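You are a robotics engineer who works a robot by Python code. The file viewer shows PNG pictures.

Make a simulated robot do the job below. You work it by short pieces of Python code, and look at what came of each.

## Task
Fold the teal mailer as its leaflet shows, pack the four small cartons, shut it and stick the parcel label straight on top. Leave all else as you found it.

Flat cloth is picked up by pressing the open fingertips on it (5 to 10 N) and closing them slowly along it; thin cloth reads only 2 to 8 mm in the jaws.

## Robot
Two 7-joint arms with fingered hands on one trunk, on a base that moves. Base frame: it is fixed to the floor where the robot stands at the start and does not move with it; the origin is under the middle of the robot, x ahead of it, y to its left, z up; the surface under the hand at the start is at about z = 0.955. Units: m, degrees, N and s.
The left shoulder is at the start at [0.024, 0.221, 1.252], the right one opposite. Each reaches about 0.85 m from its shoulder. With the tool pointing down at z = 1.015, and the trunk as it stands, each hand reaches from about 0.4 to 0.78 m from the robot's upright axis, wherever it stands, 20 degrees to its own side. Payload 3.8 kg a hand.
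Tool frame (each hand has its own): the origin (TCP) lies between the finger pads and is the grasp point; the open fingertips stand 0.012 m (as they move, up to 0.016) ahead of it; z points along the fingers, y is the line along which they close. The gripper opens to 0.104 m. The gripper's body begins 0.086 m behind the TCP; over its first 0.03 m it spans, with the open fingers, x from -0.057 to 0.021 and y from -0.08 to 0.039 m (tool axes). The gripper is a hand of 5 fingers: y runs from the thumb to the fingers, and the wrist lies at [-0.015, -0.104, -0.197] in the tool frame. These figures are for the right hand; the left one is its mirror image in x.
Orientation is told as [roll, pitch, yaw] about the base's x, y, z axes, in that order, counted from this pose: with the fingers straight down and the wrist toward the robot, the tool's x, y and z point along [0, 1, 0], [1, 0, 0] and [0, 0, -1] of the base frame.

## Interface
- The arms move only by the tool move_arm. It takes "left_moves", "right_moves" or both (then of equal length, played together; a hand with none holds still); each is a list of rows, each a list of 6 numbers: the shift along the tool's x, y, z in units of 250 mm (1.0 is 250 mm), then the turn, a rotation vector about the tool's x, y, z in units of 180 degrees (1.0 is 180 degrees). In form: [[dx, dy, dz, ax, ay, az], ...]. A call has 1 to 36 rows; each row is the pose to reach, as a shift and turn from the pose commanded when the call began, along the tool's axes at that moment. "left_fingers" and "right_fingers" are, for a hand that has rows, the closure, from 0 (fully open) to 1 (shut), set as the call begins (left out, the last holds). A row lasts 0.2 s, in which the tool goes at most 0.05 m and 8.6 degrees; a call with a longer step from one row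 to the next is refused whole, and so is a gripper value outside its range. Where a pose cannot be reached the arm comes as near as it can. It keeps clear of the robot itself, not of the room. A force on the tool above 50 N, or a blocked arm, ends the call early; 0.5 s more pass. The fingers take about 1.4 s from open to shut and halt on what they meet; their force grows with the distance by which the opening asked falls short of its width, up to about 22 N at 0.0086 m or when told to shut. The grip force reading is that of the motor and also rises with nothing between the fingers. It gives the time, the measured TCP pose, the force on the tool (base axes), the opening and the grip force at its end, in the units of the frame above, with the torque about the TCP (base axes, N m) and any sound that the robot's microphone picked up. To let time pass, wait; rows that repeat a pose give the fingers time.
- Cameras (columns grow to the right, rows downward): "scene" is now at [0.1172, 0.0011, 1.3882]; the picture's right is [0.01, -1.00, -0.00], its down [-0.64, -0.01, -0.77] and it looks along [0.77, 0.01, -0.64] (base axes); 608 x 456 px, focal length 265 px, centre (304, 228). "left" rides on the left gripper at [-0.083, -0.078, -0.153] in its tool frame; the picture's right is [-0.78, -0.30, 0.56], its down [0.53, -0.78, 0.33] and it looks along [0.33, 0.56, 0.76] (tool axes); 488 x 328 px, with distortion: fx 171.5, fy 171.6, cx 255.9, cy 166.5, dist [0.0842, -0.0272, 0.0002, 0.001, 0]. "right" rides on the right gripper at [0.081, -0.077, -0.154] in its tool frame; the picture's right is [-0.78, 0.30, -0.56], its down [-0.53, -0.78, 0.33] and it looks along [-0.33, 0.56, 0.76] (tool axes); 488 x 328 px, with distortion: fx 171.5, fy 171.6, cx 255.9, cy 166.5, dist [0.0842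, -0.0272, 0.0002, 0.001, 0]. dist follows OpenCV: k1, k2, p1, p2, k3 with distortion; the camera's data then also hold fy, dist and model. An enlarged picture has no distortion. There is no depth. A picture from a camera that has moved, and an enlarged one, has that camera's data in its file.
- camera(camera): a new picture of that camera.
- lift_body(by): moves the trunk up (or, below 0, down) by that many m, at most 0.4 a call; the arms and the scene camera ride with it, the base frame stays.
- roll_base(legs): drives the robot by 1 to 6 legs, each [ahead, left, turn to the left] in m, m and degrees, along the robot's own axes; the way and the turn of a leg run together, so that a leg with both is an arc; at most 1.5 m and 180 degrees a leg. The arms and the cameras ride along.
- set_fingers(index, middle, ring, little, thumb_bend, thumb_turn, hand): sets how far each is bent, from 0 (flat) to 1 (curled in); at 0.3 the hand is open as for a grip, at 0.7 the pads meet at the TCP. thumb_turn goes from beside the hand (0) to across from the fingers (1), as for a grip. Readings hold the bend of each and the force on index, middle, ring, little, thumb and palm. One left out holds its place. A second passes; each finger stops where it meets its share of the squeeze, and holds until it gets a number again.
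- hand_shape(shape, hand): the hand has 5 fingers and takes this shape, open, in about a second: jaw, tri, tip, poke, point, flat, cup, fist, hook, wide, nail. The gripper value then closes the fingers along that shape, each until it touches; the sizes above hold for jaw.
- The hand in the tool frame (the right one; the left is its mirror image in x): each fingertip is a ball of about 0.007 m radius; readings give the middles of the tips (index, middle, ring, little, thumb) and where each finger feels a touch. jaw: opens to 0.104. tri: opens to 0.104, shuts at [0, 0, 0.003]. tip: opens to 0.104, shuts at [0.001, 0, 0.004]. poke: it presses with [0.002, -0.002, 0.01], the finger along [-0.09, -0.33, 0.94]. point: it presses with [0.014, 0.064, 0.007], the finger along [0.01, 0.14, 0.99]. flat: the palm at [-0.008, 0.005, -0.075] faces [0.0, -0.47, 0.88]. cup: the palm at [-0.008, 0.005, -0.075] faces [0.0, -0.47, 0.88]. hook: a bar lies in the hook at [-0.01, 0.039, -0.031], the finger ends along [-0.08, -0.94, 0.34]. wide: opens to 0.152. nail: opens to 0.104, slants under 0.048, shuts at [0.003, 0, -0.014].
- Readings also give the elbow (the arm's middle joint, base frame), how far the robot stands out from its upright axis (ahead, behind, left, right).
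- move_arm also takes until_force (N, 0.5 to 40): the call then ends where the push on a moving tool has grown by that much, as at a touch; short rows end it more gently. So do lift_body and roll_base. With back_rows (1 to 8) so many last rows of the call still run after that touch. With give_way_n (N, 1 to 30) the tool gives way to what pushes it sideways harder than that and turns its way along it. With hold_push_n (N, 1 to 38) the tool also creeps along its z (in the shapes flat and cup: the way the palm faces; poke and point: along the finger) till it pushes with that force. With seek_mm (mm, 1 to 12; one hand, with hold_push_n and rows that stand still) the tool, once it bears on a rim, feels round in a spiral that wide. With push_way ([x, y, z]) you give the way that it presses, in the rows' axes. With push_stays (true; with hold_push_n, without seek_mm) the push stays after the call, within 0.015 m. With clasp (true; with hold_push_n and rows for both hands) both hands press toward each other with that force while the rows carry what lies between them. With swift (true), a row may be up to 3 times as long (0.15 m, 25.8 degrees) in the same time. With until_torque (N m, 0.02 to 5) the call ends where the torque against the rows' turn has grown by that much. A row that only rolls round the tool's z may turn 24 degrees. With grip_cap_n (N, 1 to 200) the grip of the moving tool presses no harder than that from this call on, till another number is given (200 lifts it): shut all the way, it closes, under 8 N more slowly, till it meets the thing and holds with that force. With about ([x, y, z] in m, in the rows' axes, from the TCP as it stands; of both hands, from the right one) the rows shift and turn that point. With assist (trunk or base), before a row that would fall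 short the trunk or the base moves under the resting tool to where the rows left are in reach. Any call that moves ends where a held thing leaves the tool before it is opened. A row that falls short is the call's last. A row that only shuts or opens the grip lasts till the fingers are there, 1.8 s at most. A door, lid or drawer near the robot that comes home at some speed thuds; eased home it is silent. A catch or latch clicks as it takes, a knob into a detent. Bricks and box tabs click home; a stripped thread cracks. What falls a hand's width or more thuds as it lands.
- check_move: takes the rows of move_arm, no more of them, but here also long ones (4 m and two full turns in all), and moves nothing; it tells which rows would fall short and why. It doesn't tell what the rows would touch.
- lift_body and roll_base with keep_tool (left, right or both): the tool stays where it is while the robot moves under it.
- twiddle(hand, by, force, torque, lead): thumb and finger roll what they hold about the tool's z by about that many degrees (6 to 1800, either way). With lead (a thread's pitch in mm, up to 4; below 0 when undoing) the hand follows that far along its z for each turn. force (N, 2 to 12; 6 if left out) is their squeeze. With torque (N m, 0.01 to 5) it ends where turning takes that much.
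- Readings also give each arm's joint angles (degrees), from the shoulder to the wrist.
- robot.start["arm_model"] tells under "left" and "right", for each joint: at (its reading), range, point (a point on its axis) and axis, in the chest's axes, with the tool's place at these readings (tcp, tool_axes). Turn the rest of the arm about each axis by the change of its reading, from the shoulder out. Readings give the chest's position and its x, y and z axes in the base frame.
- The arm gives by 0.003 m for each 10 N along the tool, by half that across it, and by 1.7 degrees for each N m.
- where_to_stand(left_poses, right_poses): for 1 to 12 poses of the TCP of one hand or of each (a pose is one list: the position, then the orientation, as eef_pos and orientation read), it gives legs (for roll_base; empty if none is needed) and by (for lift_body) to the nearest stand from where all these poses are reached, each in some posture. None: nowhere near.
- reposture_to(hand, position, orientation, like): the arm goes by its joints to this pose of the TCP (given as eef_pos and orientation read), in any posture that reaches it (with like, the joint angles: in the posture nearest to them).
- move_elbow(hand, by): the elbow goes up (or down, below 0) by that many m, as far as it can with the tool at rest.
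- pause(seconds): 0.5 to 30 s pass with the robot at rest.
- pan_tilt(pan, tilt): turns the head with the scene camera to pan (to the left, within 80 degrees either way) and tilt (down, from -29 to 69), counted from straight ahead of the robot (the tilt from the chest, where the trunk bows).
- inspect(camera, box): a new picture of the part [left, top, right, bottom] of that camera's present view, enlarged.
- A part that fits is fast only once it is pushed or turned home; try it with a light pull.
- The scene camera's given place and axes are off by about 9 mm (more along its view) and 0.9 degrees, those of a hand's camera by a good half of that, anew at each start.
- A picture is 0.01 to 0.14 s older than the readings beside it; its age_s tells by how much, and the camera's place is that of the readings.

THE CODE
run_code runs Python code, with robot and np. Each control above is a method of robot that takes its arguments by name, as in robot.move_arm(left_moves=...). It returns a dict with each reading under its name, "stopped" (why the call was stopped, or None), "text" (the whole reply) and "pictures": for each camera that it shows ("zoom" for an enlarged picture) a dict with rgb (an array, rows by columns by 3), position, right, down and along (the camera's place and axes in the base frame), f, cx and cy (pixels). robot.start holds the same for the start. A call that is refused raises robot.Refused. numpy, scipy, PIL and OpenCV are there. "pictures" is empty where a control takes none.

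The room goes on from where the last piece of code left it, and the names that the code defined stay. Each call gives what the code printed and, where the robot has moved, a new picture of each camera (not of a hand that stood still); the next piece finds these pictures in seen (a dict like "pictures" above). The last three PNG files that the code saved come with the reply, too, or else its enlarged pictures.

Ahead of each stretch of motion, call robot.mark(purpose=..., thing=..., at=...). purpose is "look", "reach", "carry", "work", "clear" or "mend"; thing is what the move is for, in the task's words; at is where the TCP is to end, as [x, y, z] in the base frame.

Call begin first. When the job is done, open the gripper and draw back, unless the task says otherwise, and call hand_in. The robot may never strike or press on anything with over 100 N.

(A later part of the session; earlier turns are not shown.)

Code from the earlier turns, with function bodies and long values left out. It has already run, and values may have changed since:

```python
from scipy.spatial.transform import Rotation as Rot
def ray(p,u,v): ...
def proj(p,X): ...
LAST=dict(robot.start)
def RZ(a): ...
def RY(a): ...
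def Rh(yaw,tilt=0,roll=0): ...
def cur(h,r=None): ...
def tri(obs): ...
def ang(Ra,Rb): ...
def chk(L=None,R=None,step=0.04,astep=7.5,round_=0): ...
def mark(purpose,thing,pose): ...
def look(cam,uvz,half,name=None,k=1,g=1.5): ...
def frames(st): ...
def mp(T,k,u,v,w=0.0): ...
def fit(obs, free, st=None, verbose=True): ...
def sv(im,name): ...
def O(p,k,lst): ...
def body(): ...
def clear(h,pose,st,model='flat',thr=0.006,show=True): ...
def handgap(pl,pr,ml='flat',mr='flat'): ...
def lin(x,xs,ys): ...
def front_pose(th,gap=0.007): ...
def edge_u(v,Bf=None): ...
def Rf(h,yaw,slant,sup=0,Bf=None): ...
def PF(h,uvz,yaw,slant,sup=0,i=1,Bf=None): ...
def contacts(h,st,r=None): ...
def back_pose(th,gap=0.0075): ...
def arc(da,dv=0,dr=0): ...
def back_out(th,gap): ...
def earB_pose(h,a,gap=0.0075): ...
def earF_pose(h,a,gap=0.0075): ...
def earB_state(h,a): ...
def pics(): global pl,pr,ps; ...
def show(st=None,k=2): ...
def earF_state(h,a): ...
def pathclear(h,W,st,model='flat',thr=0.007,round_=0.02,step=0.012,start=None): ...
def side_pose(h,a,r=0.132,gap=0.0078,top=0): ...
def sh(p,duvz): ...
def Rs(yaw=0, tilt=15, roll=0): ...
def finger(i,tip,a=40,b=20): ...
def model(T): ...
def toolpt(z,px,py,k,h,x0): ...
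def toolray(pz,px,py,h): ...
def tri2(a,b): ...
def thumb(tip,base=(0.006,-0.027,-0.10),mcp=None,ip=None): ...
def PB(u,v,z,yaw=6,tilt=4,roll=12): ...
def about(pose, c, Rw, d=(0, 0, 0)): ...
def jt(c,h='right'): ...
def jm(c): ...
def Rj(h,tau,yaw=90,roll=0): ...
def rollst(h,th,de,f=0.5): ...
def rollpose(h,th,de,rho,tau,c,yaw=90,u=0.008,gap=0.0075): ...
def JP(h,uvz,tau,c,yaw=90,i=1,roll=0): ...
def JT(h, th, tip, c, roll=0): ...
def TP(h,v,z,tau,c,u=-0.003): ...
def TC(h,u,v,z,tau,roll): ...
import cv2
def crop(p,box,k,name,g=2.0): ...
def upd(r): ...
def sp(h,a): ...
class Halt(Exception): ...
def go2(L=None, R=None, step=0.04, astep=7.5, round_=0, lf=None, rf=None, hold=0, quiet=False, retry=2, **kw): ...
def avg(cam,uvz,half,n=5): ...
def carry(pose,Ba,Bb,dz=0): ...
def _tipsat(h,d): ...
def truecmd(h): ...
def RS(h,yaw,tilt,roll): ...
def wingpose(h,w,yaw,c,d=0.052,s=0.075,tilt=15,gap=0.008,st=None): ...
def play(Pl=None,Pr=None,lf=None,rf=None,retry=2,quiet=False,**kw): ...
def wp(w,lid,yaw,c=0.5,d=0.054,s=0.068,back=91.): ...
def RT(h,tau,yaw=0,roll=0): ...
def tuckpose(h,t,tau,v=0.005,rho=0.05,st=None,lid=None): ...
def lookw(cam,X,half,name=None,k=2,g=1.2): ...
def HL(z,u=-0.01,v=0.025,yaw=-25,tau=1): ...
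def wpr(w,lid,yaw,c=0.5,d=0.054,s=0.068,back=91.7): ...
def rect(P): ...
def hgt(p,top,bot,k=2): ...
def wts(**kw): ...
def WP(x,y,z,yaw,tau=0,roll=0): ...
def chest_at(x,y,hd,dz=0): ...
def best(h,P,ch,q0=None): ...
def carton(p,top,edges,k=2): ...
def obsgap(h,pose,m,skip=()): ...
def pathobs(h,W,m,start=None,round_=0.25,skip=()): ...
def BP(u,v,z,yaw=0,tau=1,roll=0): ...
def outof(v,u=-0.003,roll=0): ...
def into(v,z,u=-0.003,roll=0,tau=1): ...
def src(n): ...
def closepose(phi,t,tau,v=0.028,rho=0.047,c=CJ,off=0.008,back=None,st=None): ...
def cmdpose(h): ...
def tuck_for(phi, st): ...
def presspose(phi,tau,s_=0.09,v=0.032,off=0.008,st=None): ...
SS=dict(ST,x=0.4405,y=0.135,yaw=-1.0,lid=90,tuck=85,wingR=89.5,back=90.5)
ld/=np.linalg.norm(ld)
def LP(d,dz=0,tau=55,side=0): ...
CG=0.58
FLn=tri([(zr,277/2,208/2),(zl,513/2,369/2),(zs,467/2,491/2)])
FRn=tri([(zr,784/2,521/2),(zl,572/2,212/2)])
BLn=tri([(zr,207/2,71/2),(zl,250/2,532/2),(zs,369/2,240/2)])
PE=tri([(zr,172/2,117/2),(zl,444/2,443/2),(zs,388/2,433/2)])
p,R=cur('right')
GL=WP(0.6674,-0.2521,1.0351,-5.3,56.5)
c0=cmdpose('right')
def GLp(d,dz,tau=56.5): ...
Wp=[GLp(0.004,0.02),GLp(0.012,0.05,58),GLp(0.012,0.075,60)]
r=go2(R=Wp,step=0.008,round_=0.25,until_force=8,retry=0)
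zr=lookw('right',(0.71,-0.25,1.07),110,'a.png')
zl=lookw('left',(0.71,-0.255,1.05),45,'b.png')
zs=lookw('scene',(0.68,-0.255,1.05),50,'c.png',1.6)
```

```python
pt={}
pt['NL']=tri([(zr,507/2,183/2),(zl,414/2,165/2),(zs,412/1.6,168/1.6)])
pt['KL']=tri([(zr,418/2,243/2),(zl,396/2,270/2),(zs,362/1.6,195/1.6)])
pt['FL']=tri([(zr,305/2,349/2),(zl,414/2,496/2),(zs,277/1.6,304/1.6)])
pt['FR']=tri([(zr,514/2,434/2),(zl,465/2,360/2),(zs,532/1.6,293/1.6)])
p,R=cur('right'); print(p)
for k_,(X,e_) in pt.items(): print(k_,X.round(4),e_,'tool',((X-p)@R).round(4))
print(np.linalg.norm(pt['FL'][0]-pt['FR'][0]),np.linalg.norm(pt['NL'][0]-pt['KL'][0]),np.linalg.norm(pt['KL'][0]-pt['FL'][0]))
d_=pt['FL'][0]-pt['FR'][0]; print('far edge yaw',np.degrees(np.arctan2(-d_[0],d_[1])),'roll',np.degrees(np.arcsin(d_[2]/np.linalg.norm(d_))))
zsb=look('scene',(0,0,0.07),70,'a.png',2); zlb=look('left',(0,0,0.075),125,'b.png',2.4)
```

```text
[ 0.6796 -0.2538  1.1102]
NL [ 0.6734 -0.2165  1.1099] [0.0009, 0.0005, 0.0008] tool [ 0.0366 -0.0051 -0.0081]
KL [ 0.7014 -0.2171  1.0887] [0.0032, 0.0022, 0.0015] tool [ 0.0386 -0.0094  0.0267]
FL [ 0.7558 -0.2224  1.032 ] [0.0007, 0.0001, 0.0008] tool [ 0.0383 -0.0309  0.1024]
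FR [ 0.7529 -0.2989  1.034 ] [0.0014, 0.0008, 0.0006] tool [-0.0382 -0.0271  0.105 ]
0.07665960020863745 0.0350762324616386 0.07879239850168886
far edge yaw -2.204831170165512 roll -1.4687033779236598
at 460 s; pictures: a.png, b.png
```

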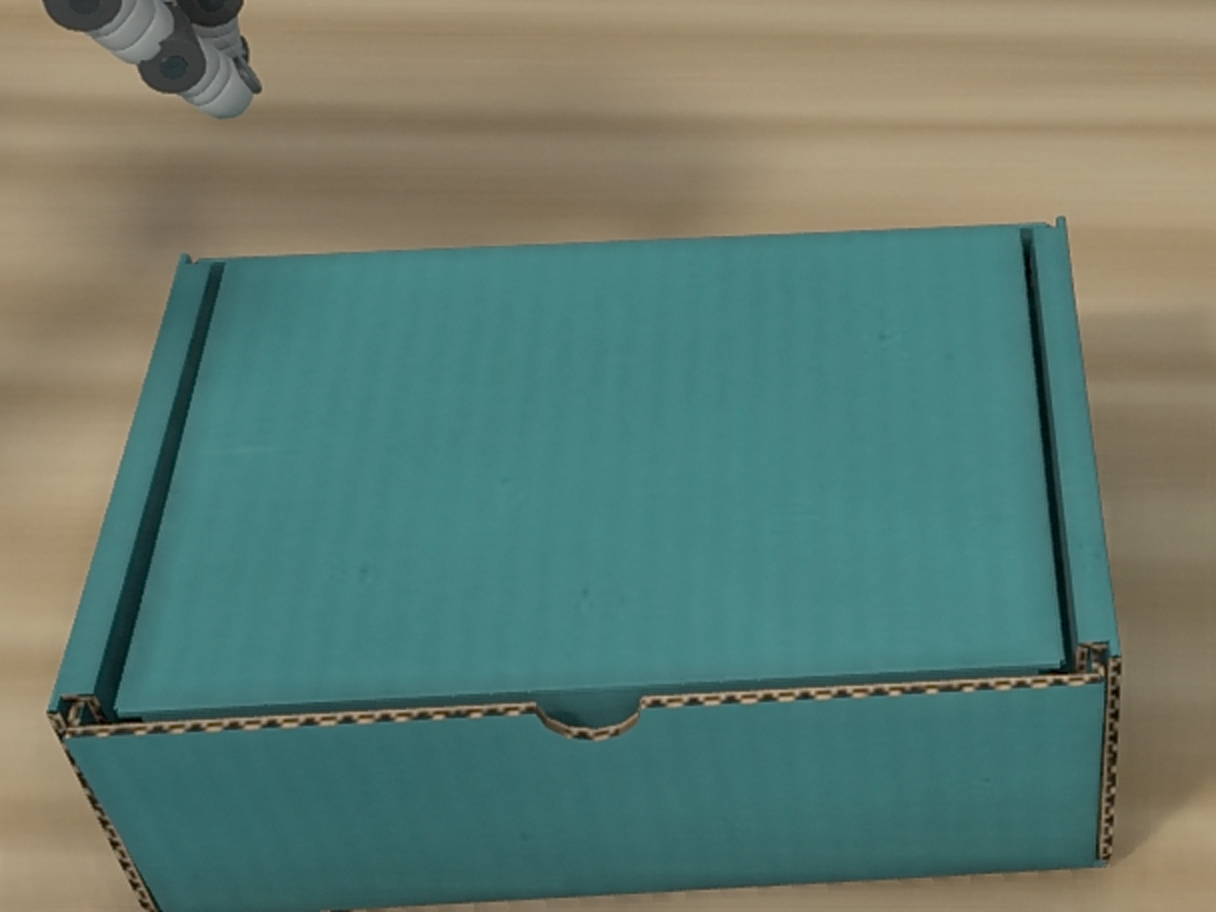

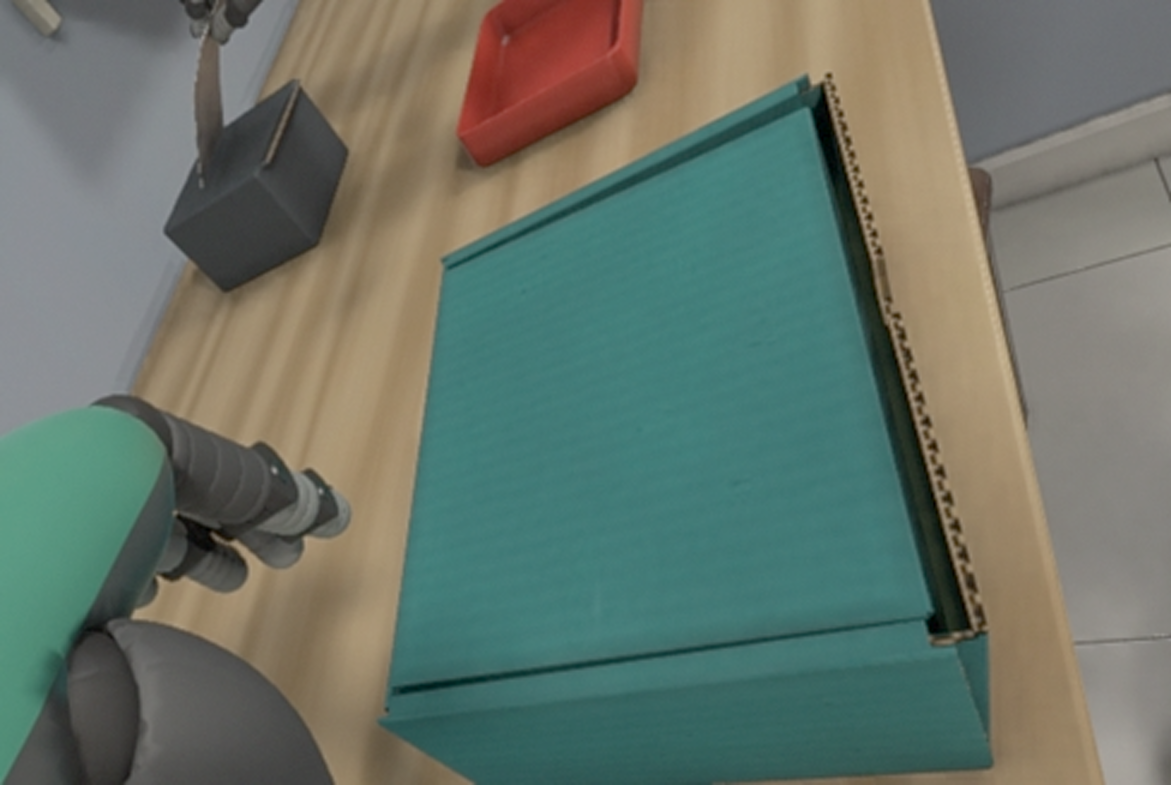

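```python
lc={}
for k_,a_,b_ in [('FL',(117,712),(929,613)),('FR',(1063,662),(809,109)),('BR',(1020,228),(449,269)),('BL',(226,262),(392,687))]:
    lc[k_]=tri([(zsb,a_[0]/2,a_[1]/2),(zlb,b_[0]/2.4,b_[1]/2.4)]); print(k_,lc[k_][0].round(4),lc[k_][1])
Lc=np.mean([v_[0] for v_ in lc.values()],0); w_=(lc['FL'][0]-lc['FR'][0]+lc['BL'][0]-lc['BR'][0])/2; l_=(lc['BL'][0]-lc['FL'][0]+lc['BR'][0]-lc['FR'][0])/2
print('centre',Lc.round(4),'w',w_.round(4),np.degrees(np.arctan2(-w_[0],w_[1])),'l',l_.round(4),np.degrees(np.arctan2(l_[1],l_[0])))
obs=O(zsb,2,[(117,712,('lid',0.2935,0.1,-0.001)),(1063,662,('lid',0.2935,-0.1,-0.001)),(1020,228,('lid',0.1485,-0.1,-0.001)),(226,262,('lid',0.1485,0.1,-0.001)),(1100,867,('front',-0.0737,-0.108)),(66,735,('front',-0.149,0.108)),(1103,680,('front',-0.149,-0.108))])
obs+=O(zlb,2.4,[(929,613,('lid',0.2935,0.1,-0.001)),(809,109,('lid',0.2935,-0.1,-0.001)),(449,269,('lid',0.1485,-0.1,-0.001)),(392,687,('lid',0.1485,0.1,-0.001)),(829,74,('front',-0.149,-0.108)),(982,628,('front',-0.149,0.108))])
SS=fit(obs,['x','y','yaw','front','lid','back'],SS)
T=frames(SS); print(mp(T,'lid',0.2205,0,-0.001),mp(T,'lid',0.2925,0,-0.001),mp(T,'lid',0.1485,0,-0.001))
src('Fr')
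```

```text
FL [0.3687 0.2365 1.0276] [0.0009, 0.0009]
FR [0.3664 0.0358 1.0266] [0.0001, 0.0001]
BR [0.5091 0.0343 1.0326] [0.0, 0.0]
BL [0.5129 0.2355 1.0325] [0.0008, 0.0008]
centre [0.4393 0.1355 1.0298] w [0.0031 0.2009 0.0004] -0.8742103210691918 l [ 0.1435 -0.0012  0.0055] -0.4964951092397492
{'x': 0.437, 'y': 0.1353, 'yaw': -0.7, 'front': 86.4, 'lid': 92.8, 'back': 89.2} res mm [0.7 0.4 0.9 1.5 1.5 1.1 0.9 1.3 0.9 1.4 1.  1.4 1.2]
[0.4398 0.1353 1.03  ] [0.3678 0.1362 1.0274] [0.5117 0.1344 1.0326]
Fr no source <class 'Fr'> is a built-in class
at 460 s; pictures: none, as the robot has not moved
```

```python
LO=np.array([0.4395,0.1354,1.030]); LRz=RZ(-0.7); LR=LRz@RY(-2.0)
print(LR[:,0])
def lw(u,v,z): return LO+LR@np.array([u,v,z])
def ll(X): return (np.array(X)-LO)@LR
def corr(w):
    w=np.array(w,float); w/=np.linalg.norm(w); ax=np.cross(w,[1,0,0]); s_=np.linalg.norm(ax)
    return Rot.from_rotvec(ax/s_*np.arcsin(s_)).as_matrix()
RC=corr([0.0765,-0.0038,-0.0020])
FARt=np.array([0,-0.029,0.1037]); NEARt=np.array([-0.0014,-0.0032,-0.0072])
def PLR(tau): return LRz@Rh(0,tau,0)@RC
def byfar(u,z,tau,v=0): R=PLR(tau); return (lw(u,v,z)-R@FARt,R)
def bynear(u,z,tau,v=0): R=PLR(tau); return (lw(u,v,z)-R@NEARt,R)
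HVL=byfar(0.057,0.018,59); print(ll(HVL[0]),ll(HVL[0]+HVL[1]@NEARt))
c0=cmdpose('right')
Wcar=[(c0[0]+np.array([-0.02,0.005,0.03]),c0[1]),WP(0.55,-0.10,1.155,-3,60),(HVL[0]+np.array([0.01,-0.05,0.02]),HVL[1]),HVL]
chk(None,Wcar,round_=0.3); pathobs('right',Wcar,jm(1))
for tau in (58,54,50,46):
    E_=bynear(-0.047,0.032,tau); print(tau,ll(E_[0]).round(3)); clear('right',E_,SS,jm(1),thr=0.015)
    chk(None,Wcar+[E_],round_=0.3)
CL=0.85
def LPz(u,v,z,yaw=-65,tau=4,roll=0): return (lw(u,v,z),LRz@Rh(yaw,tau,roll))
E_=bynear(-0.047,0.032,52)
for yw_ in (-65,-80):
    Lp_=LPz(0.036,0.0,0.011,yw_); print([ll(Lp_[0]+Lp_[1]@t_).round(3) for t_ in jt(CL,'left')]); print(handgap(Lp_,E_,jm(CL),jm(1)),handgap(Lp_,HVL,jm(CL),jm(1)))
    chk([Lp_],None)
print(handgap(cur('left'),HVL,jm(0),jm(1)))
```

```text
[ 0.9993 -0.0122  0.0349]
[-0.0141  0.0013  0.0988] [-0.022   0.0002  0.1   ]
13 rows: every row is in reach
right fingertips at the last pose, as now bent (base frame): [[0.427, 0.143, 1.128], [0.426, 0.127, 1.129], [0.42, 0.109, 1.128], [0.409, 0.095, 1.135], [0.42, 0.137, 1.119]]
41 {}
58 [-0.039  0.001  0.031]
    lid/thumb 14 
14 rows: every row is in reach
right fingertips at the last pose, as now bent (base frame): [[0.404, 0.143, 1.059], [0.404, 0.127, 1.06], [0.398, 0.109, 1.059], [0.386, 0.095, 1.066], [0.397, 0.137, 1.05]]
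54 [-0.039  0.001  0.03 ]
    lid/thumb 14 
14 rows: every row is in reach
right fingertips at the last pose, as now bent (base frame): [[0.404, 0.143, 1.058], [0.404, 0.127, 1.059], [0.397, 0.109, 1.058], [0.387, 0.095, 1.066], [0.396, 0.137, 1.05]]
50 [-0.039  0.001  0.03 ]
    lid/thumb 13 
14 rows: every row is in reach
right fingertips at the last pose, as now bent (base frame): [[0.404, 0.143, 1.057], [0.403, 0.127, 1.058], [0.397, 0.109, 1.058], [0.387, 0.095, 1.067], [0.396, 0.137, 1.05]]
46 [-0.04   0.001  0.029]
    lid/thumb 13 
14 rows: every row is in reach
right fingertips at the last pose, as now bent (base frame): [[0.404, 0.143, 1.057], [0.403, 0.127, 1.057], [0.397, 0.109, 1.057], [0.388, 0.095, 1.067], [0.395, 0.137, 1.049]]
[array([ 0.037, -0.016,  0.008]), array([ 0.052, -0.009,  0.007]), array([ 0.067, -0.003,  0.011]), array([0.081, 0.003, 0.024]), array([0.029, 0.014, 0.007])]
(0.04, 'thumb', 'index') (0.003, 'cam', 'palm')
4 rows: every row is in reach
left fingertips at the last pose, as now bent (base frame): [[0.493, 0.081, 1.043], [0.509, 0.086, 1.043], [0.525, 0.093, 1.047], [0.538, 0.103, 1.065], [0.45, 0.19, 1.037]]
[array([ 0.033, -0.016,  0.008]), array([ 0.049, -0.013,  0.008]), array([ 0.065, -0.011,  0.011]), array([ 0.081, -0.009,  0.024]), array([0.033, 0.015, 0.007])]
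(0.047, 'thumb', 'index') (0.019, 'palm', 'index')
4 rows: every row is in reach
left fingertips at the last pose, as now bent (base frame): [[0.478, 0.078, 1.043], [0.496, 0.079, 1.043], [0.512, 0.082, 1.047], [0.527, 0.087, 1.065], [0.465, 0.194, 1.037]]
(0.083, 'index', 'index')
at 460 s; pictures: scene
```

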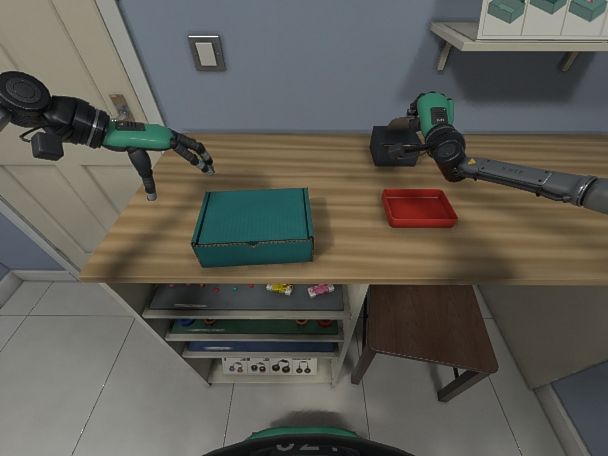

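```python
mark('carry','parcel label',HVL)
r=go2(R=Wcar,step=0.028,astep=5,round_=0.3,hold=2,retry=0)
zr=lookw('right',lw(0.025,0,0.05),120,'a.png'); zl=lookw('left',lw(0.02,0,0.05),110,'b.png'); zs=lookw('scene',lw(0.02,0,0.04),70,'c.png',1.6)
p,R=cur('right')
for nm_,t_ in [('NL',(0.0366,-0.0051,-0.0081)),('FL',(0.0383,-0.0309,0.1024)),('FR',(-0.0382,-0.0271,0.105)),('NR',(-0.0399,-0.0013,-0.0061))]:
    X=p+R@np.array(t_); print(nm_,ll(X).round(4),np.round(np.array(proj(zr,X))*2),np.round(np.array(proj(zl,X))*2),np.round(np.array(proj(zs,X))*1.6))
```

```text
right t 464.2 box [-0.0196 -0.005   0.1736] ori [3.2, -59.2, -6.1] F [ 0.4 -0.2 -0.1] ff [3.5, 1.8, 0.1, 0.0, 5.9, 0.0] op 0.0001 q [78.1, 10.9, -100.4, 113.4, -23.0, -104.6, 96.4]
   touch [[0.0055, -0.0033, 0.0033], [-0.011, -0.003, 0.002], None, None, [-0.0001, -0.0032, 0.003]]
NL [-0.0235  0.0339  0.1003] [513. 186.] [557. 204.] [303. 306.]
FL [0.0555 0.034  0.0189] [328. 337.] [443. 483.] [393. 351.]
FR [ 0.0561 -0.0426  0.0186] [519. 418.] [460. 335.] [645. 340.]
NR [-0.0234 -0.0428  0.1003] [744. 317.] [562.  38.] [619. 293.]
at 464 s; pictures: scene, right, a.png, b.png, c.png
```

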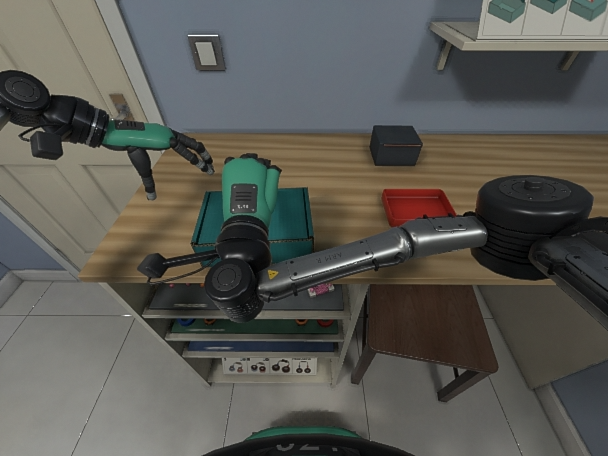

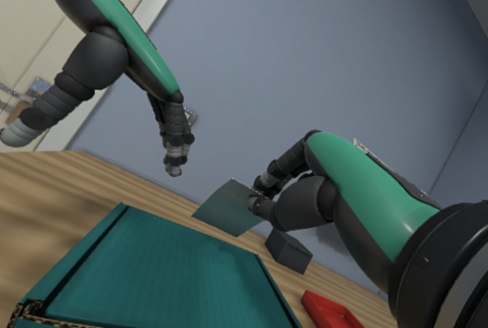

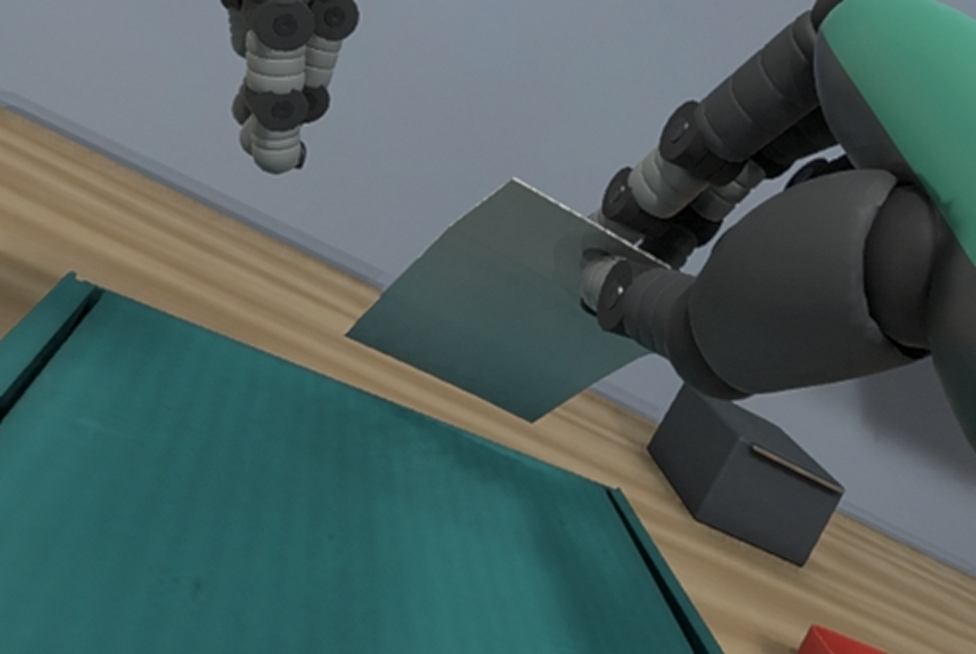

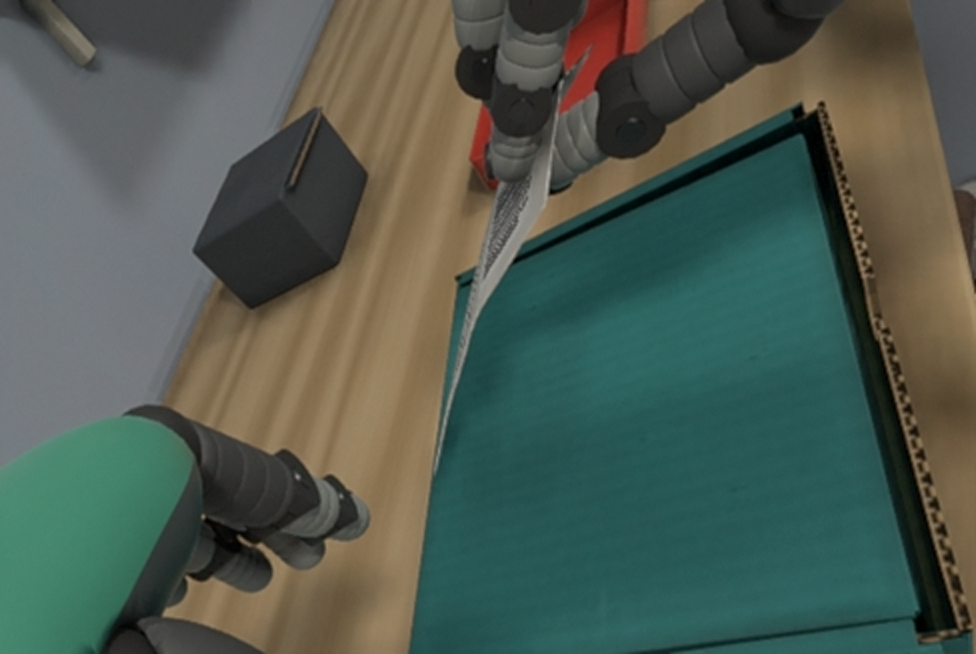

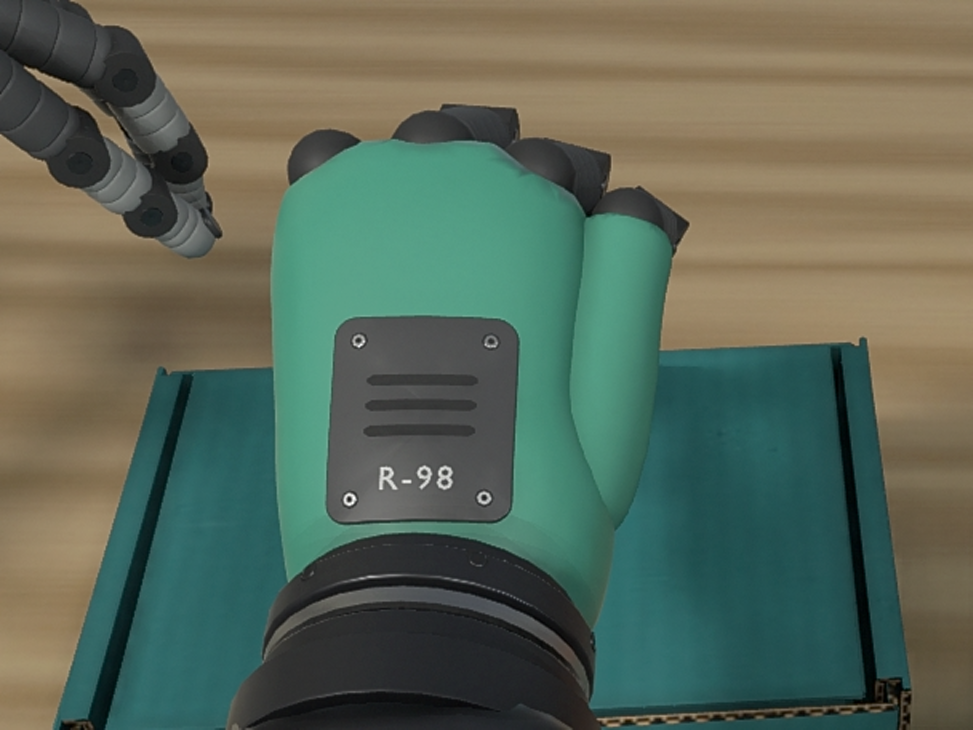

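```python
print('read',ll(cur('right')[0]).round(4),'cmd',ll(cmdpose('right')[0]).round(4),'target',ll(HVL[0]).round(4), ang(cur('right')[1],HVL[1]), ang(cmdpose('right')[1],HVL[1]))
p,R=cur('right'); print(np.array(robot.camera(camera='right')['pictures']['right']['position'])-(p+R@np.array([0.081,-0.077,-0.154])))
zr=lookw('right',lw(0.03,0.01,0.045),75,'a.png'); zl=lookw('left',lw(0.05,0.02,0.025),45,'b.png'); zl2=lookw('left',lw(-0.022,0,0.1),45,'c.png')
zrw=lookw('right',lw(0.025,0,0.05),120)
for k_ in ('BL','BR'): print(k_,np.round(np.array(proj(zrw,lc[k_][0]))*2))
```

```text
read [-0.0157 -0.0031  0.0992] cmd [-0.0141  0.0011  0.0989] target [-0.0141  0.0013  0.0988] 0.29432209317304936 0.026046477411999294
[ 0.      0.0019 -0.0005]
BL [ 99. 282.]
BR [600. 485.]
at 464 s; pictures: scene, a.png, b.png, c.png
```

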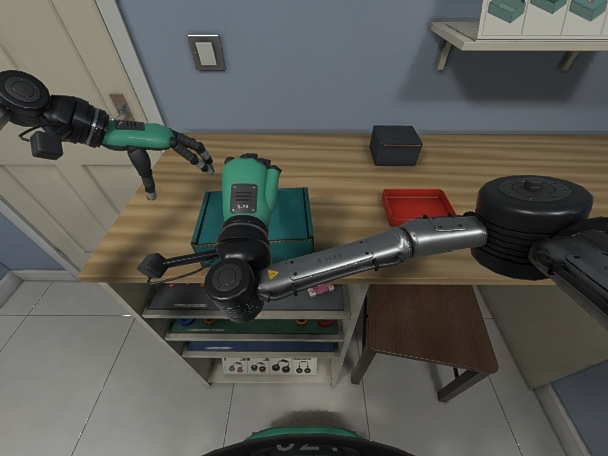

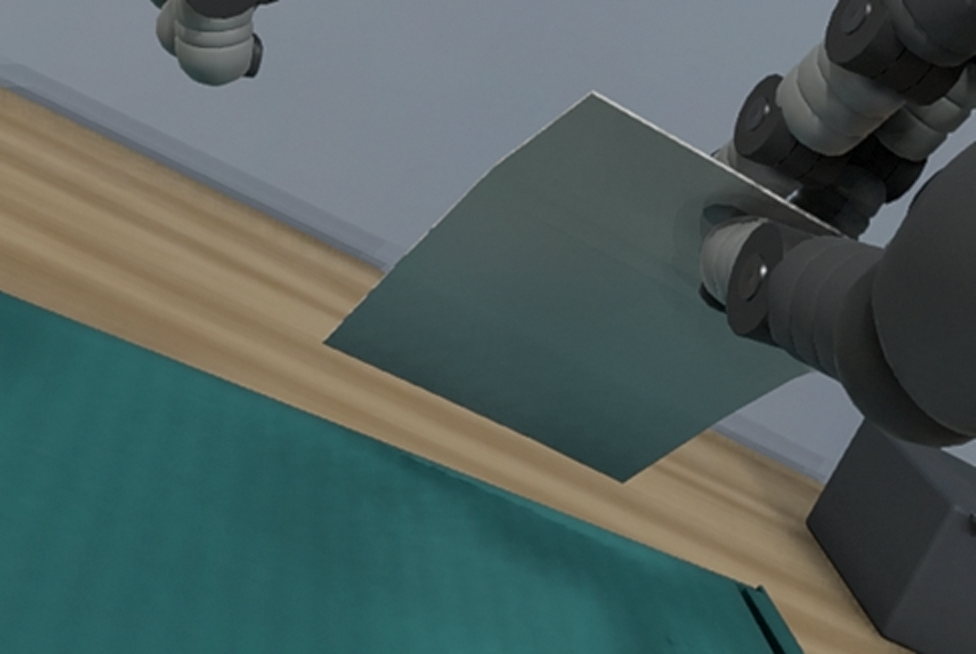

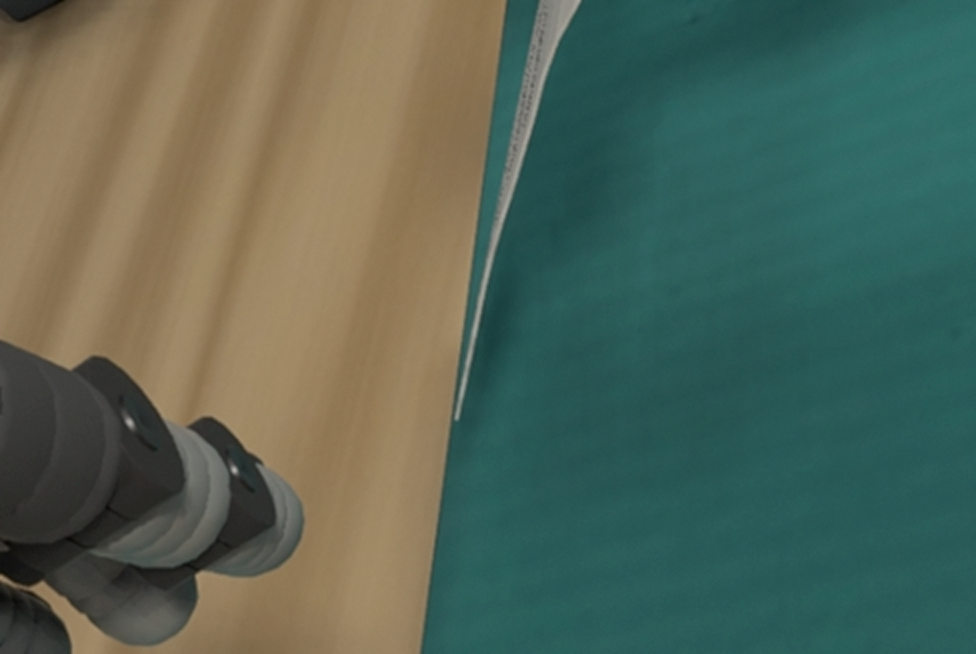

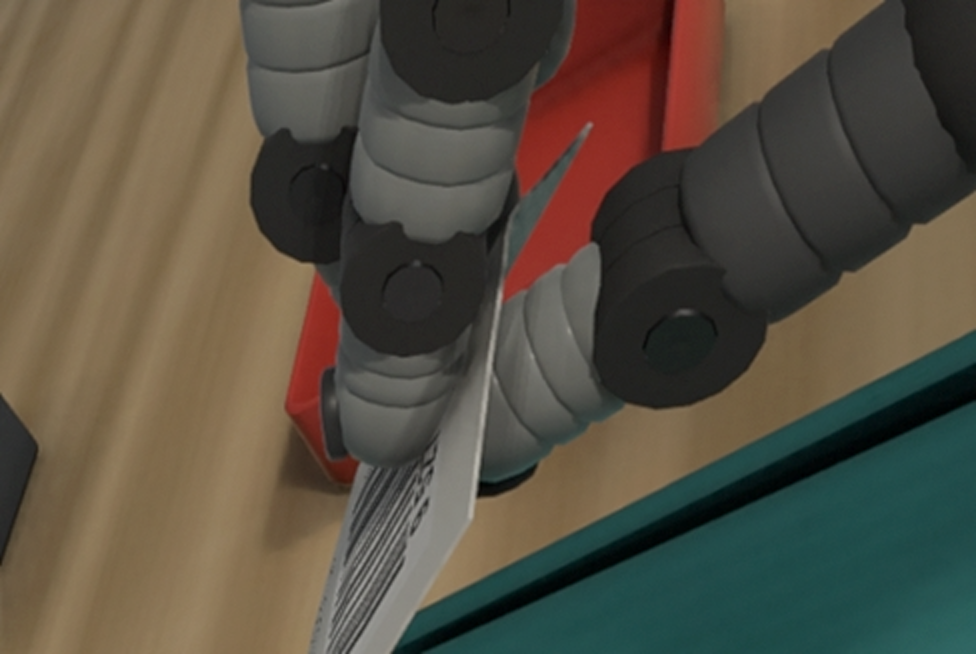

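```python
from scipy.optimize import least_squares
def unit(a): return a/np.linalg.norm(a)
# small rotation of the right camera that puts the lid's back corners where they are seen
o_,dBL=ray(zrw,101/2,291/2); _,dBR=ray(zrw,607/2,490/2)
Rc_,_=Rot.align_vectors([unit(lc['BL'][0]-o_),unit(lc['BR'][0]-o_)],[unit(dBL),unit(dBR)]); print('cam fix deg',np.degrees(Rc_.as_rotvec()).round(2))
def rr(p_,x,y,Rc=None):
    o,d=ray(p_,x/2,y/2); return o,(Rc.apply(d) if Rc is not None else d)
def tri_r(L):
    A=np.zeros((3,3)); b=np.zeros(3)
    for o,d in L: P=np.eye(3)-np.outer(d,d); A+=P; b+=P@o
    X=np.linalg.solve(A,b); return X,[round(float(np.linalg.norm(np.cross(X-o,d))),4) for o,d in L]
for Rc in (None,Rc_):
    FLp,e1=tri_r([rr(zr,324,342,Rc),rr(zl,457,420)]); NLp,e2=tri_r([rr(zr,593,92,Rc),rr(zl2,471,517)])
    o,d=rr(zr,624,482,Rc)
    oa,da=rr(zl,457,420); _,db=rr(zl,497,222); n_=unit(np.cross(da,db)); FRa=o+d*((oa-o)@n_/(d@n_))
    ts=np.linspace(0.15,0.4,2501); D=np.linalg.norm(o+ts[:,None]*d-FLp,axis=1); cand=[o+ts[i]*d for i in range(1,len(ts)) if (D[i-1]-0.076)*(D[i]-0.076)<=0]
    print('FL',ll(FLp).round(4),e1,'NL',ll(NLp).round(4),e2,'len',np.linalg.norm(FLp-NLp).round(4))
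    print('  FR plane',ll(FRa).round(4),np.linalg.norm(FRa-FLp).round(4),'FR dist',[ll(c_).round(4) for c_ in cand],D.min().round(4))
```

```text
cam fix deg [ 0.48 -0.41  0.31]
FL [0.0599 0.029  0.0196] [0.0006, 0.0006] NL [-0.0213  0.0339  0.1017] [0.0, 0.0] len 0.1155
  FR plane [ 0.0533 -0.0472  0.0203] 0.0766 FR dist [array([ 0.0057, -0.0204,  0.0396]), array([ 0.052 , -0.0466,  0.0208])] 0.0706
FL [0.058  0.0316 0.0221] [0.0004, 0.0004] NL [-0.0217  0.0351  0.1024] [0.0, 0.0] len 0.1131
  FR plane [ 0.0524 -0.044   0.0217] 0.0758 FR dist [array([ 0.0024, -0.0163,  0.0418]), array([ 0.0528, -0.0442,  0.0215])] 0.0696
at 464 s; pictures: none, as the robot has not moved
```

```python
c0=cmdpose('right')
R1_=RZ(3.7)@c0[1]; P1=(c0[0]+LR@np.array([0.0008,0.002,-0.014]),R1_)
mark('carry','parcel label',P1)
r=go2(R=[P1],step=0.006,astep=2,hold=2,retry=0)
zr=lookw('right',lw(0.03,0.01,0.035),80,'a.png'); zl=lookw('left',lw(0.05,0.02,0.015),45,'b.png'); zl2=lookw('left',lw(-0.022,0,0.087),45)
zrw=lookw('right',lw(0.04,0,0.02),120)
im=np.vstack([cv2.resize(zl2['rgb'],None,fx=2,fy=2,interpolation=cv2.INTER_CUBIC),cv2.resize(np.clip(255*(zrw['rgb']/255.)**(1/1.3),0,255).astype(np.uint8),None,fx=2,fy=2,interpolation=cv2.INTER_CUBIC)]); sv(im,'c.png')
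print('read',ll(cur('right')[0]).round(4),'cmd',ll(cmdpose('right')[0]).round(4))
```

```text
right t 465.2 box [-0.0161 -0.0002  0.1594] ori [3.2, -58.8, -2.5] F [-1.1  0.2  0. ] ff [3.6, 1.8, 0.0, 0.0, 5.8, 0.1] op 0.0001 q [77.4, 12.6, -101.8, 113.3, -24.2, -100.1, 98.3]
   touch [[0.0069, -0.0027, 0.0027], [-0.0101, -0.0028, 0.0028], None, None, [0.0007, -0.0032, 0.0028]]
read [-0.0126  0.0015  0.0849] cmd [-0.0133  0.0032  0.085 ]
at 465 s; pictures: scene, right, a.png, b.png, c.png
```

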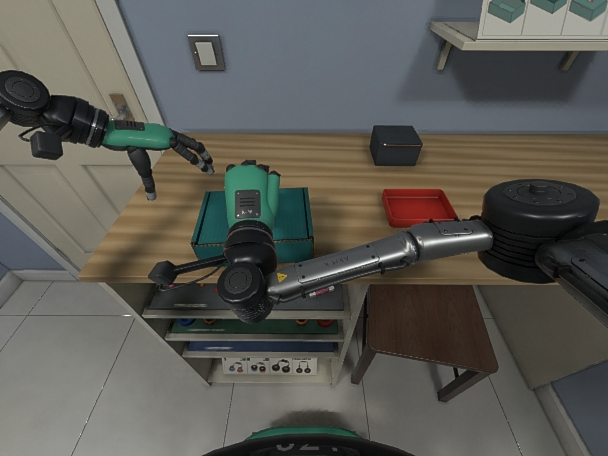

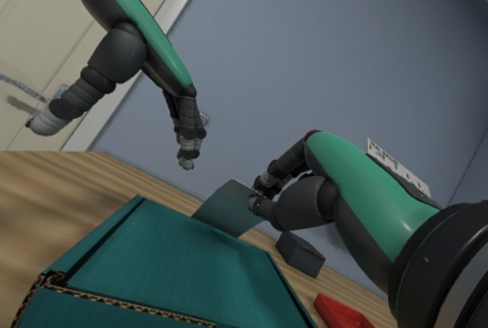

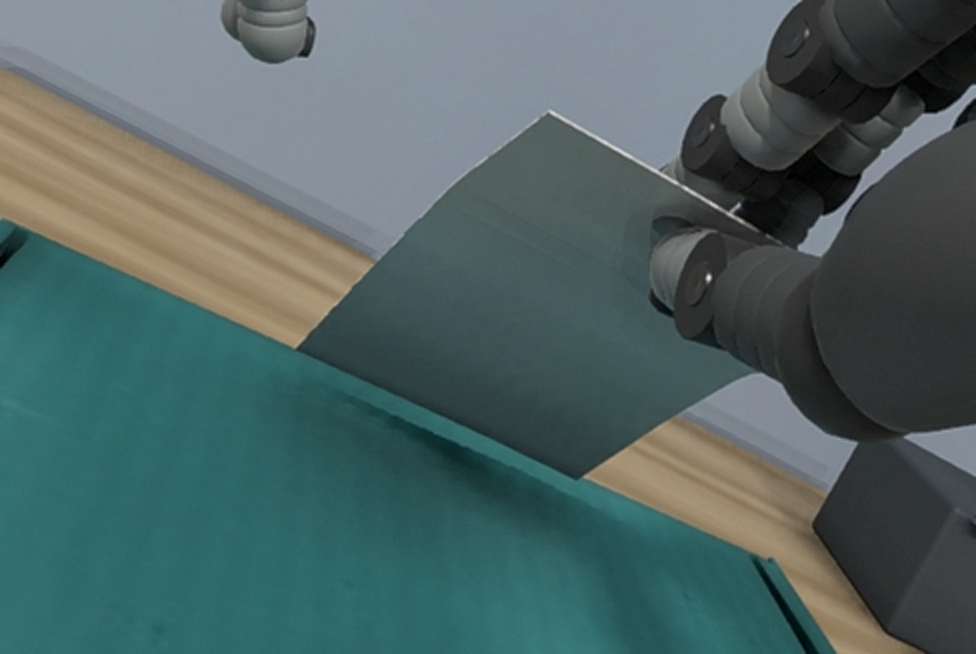

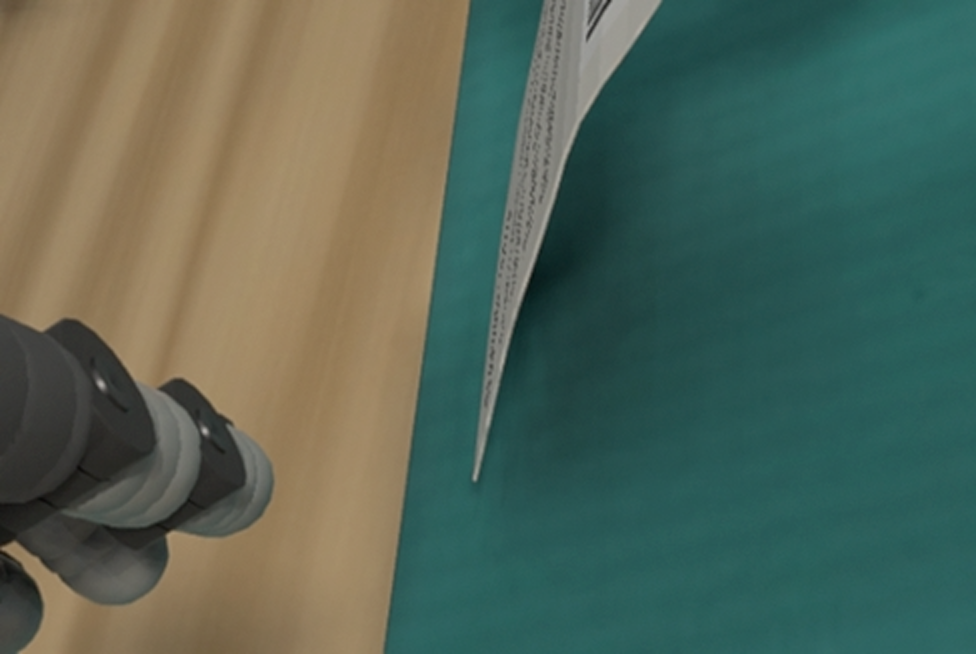

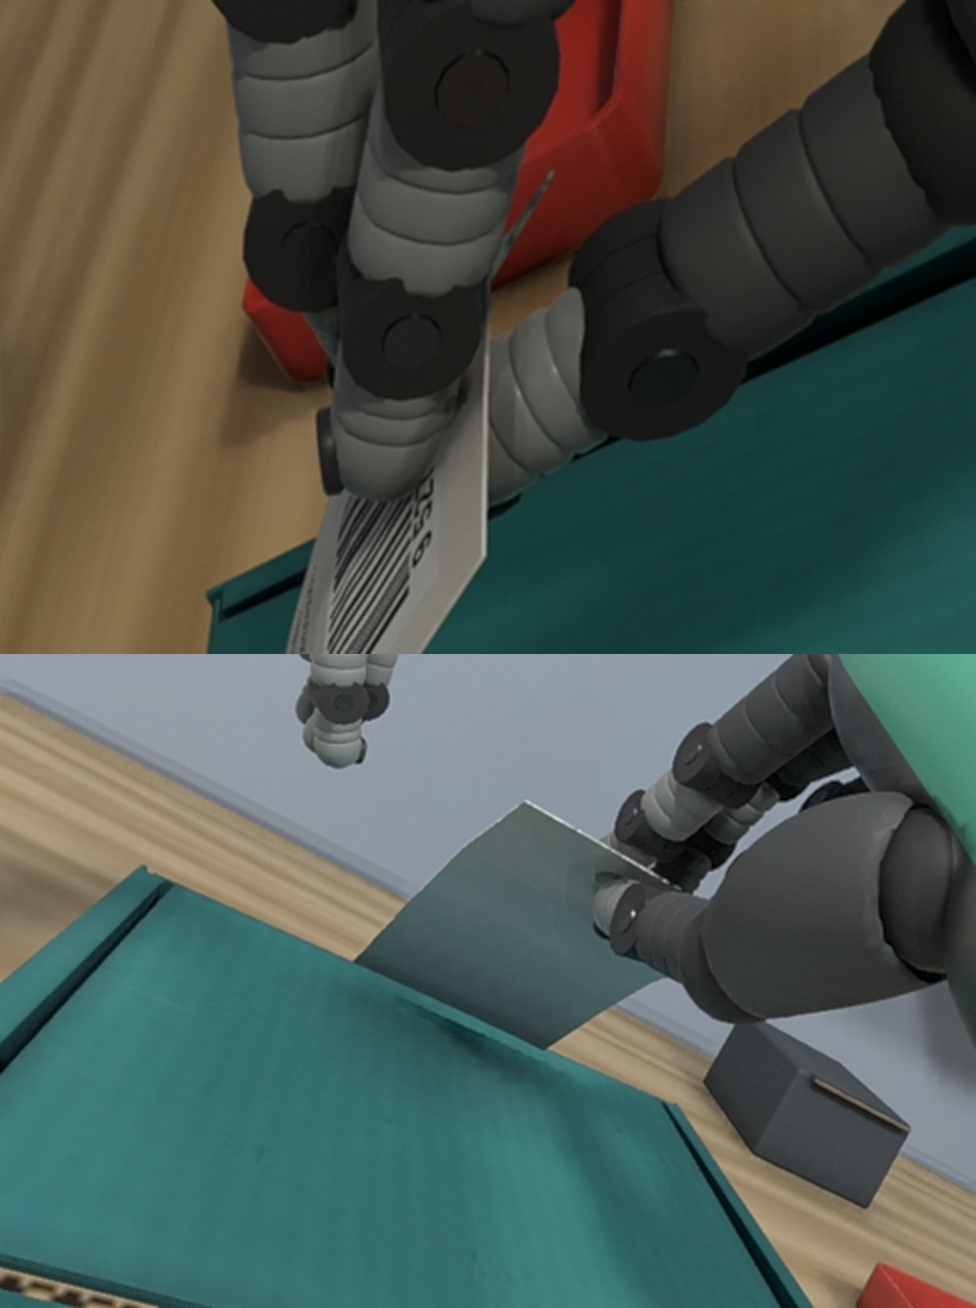

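```python
o_,dBL=ray(zrw,171/2,(887-654)/2); _,dBR=ray(zrw,664/2,(1103-654)/2)
Rc_,_=Rot.align_vectors([unit(lc['BL'][0]-o_),unit(lc['BR'][0]-o_)],[unit(dBL),unit(dBR)]); print('cam fix deg',np.degrees(Rc_.as_rotvec()).round(2))
for Rc in (None,Rc_):
    FLp,e1=tri_r([rr(zr,297,349,Rc),rr(zl,475,482)]); NLp,e2=tri_r([rr(zr,549,111,Rc),rr(zl2,486,555)])
    o,d=rr(zr,579,480,Rc)
    oa,da=rr(zl,474,482); _,db=rr(zl,497,260); n_=unit(np.cross(da,db)); FRa=o+d*((oa-o)@n_/(d@n_))
    ts=np.linspace(0.15,0.4,2501); D=np.linalg.norm(o+ts[:,None]*d-FLp,axis=1); cand=[o+ts[i]*d for i in range(1,len(ts)) if (D[i-1]-0.076)*(D[i]-0.076)<=0]
    print('FL',ll(FLp).round(4),e1,'NL',ll(NLp).round(4),e2,'len',np.linalg.norm(FLp-NLp).round(4))
    print('  FR plane',ll(FRa).round(4),np.linalg.norm(FRa-FLp).round(4),'FR dist',[ll(c_).round(4) for c_ in cand])
```

```text
cam fix deg [ 0.81 -0.54  0.45]
FL [0.0596 0.0372 0.0037] [0.0011, 0.0011] NL [-0.0208  0.0369  0.0871] [0.0005, 0.0005] len 0.1159
  FR plane [ 0.0593 -0.0408  0.0038] 0.078 FR dist [array([ 0.01  , -0.0168,  0.0238]), array([ 0.0549, -0.0387,  0.0056])]
FL [0.057  0.0407 0.0072] [0.0006, 0.0006] NL [-0.0213  0.0385  0.0881] [0.0004, 0.0004] len 0.1126
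  FR plane [ 0.0582 -0.0362  0.0055] 0.0769 FR dist [array([ 0.0051, -0.0111,  0.0268]), array([ 0.0564, -0.0353,  0.0062])]
at 465 s; pictures: none, as the robot has not moved
```

```python
c0=cmdpose('right'); N0=np.array([-0.021,0.0875])
def lay(u,z): return (c0[0]+LR@np.array([u-N0[0],0,z-N0[1]]),c0[1])
Wl_=[lay(-0.0215,0.0815),lay(-0.032,0.0695),lay(-0.0405,0.0555),lay(-0.0465,0.0385),lay(-0.0485,0.029)]
clear('right',Wl_[-1],SS,jm(1),thr=0.02)
mark('carry','parcel label',Wl_[-1])
r=go2(R=Wl_,step=0.007,round_=0.25,hold=1,retry=0)
zr=lookw('right',lw(0.0,0.01,0.01),120,'a.png'); zl=lookw('left',lw(0.0,0.0,0.01),95,'b.png'); zs=lookw('scene',lw(0.0,0,0.0),70,'c.png',1.6)
```

```text
front/thumb 17  lid/thumb 10  tuck/thumb 18 
right t 467.7 box [-0.042  -0.0002  0.1021] ori [3.3, -58.8, -2.5] F [-0.   0.3  0.5] ff [3.5, 1.9, 0.0, 0.1, 5.8, 0.0] op 0.0001 q [66.2, 12.4, -103.6, 111.1, -35.7, -100.4, 98.0]
   touch [[0.0056, -0.0024, 0.0028], [-0.011, -0.0029, 0.0016], None, None, [0.0, -0.003, 0.0026]]
at 468 s; pictures: scene, right, a.png, b.png, c.png
```

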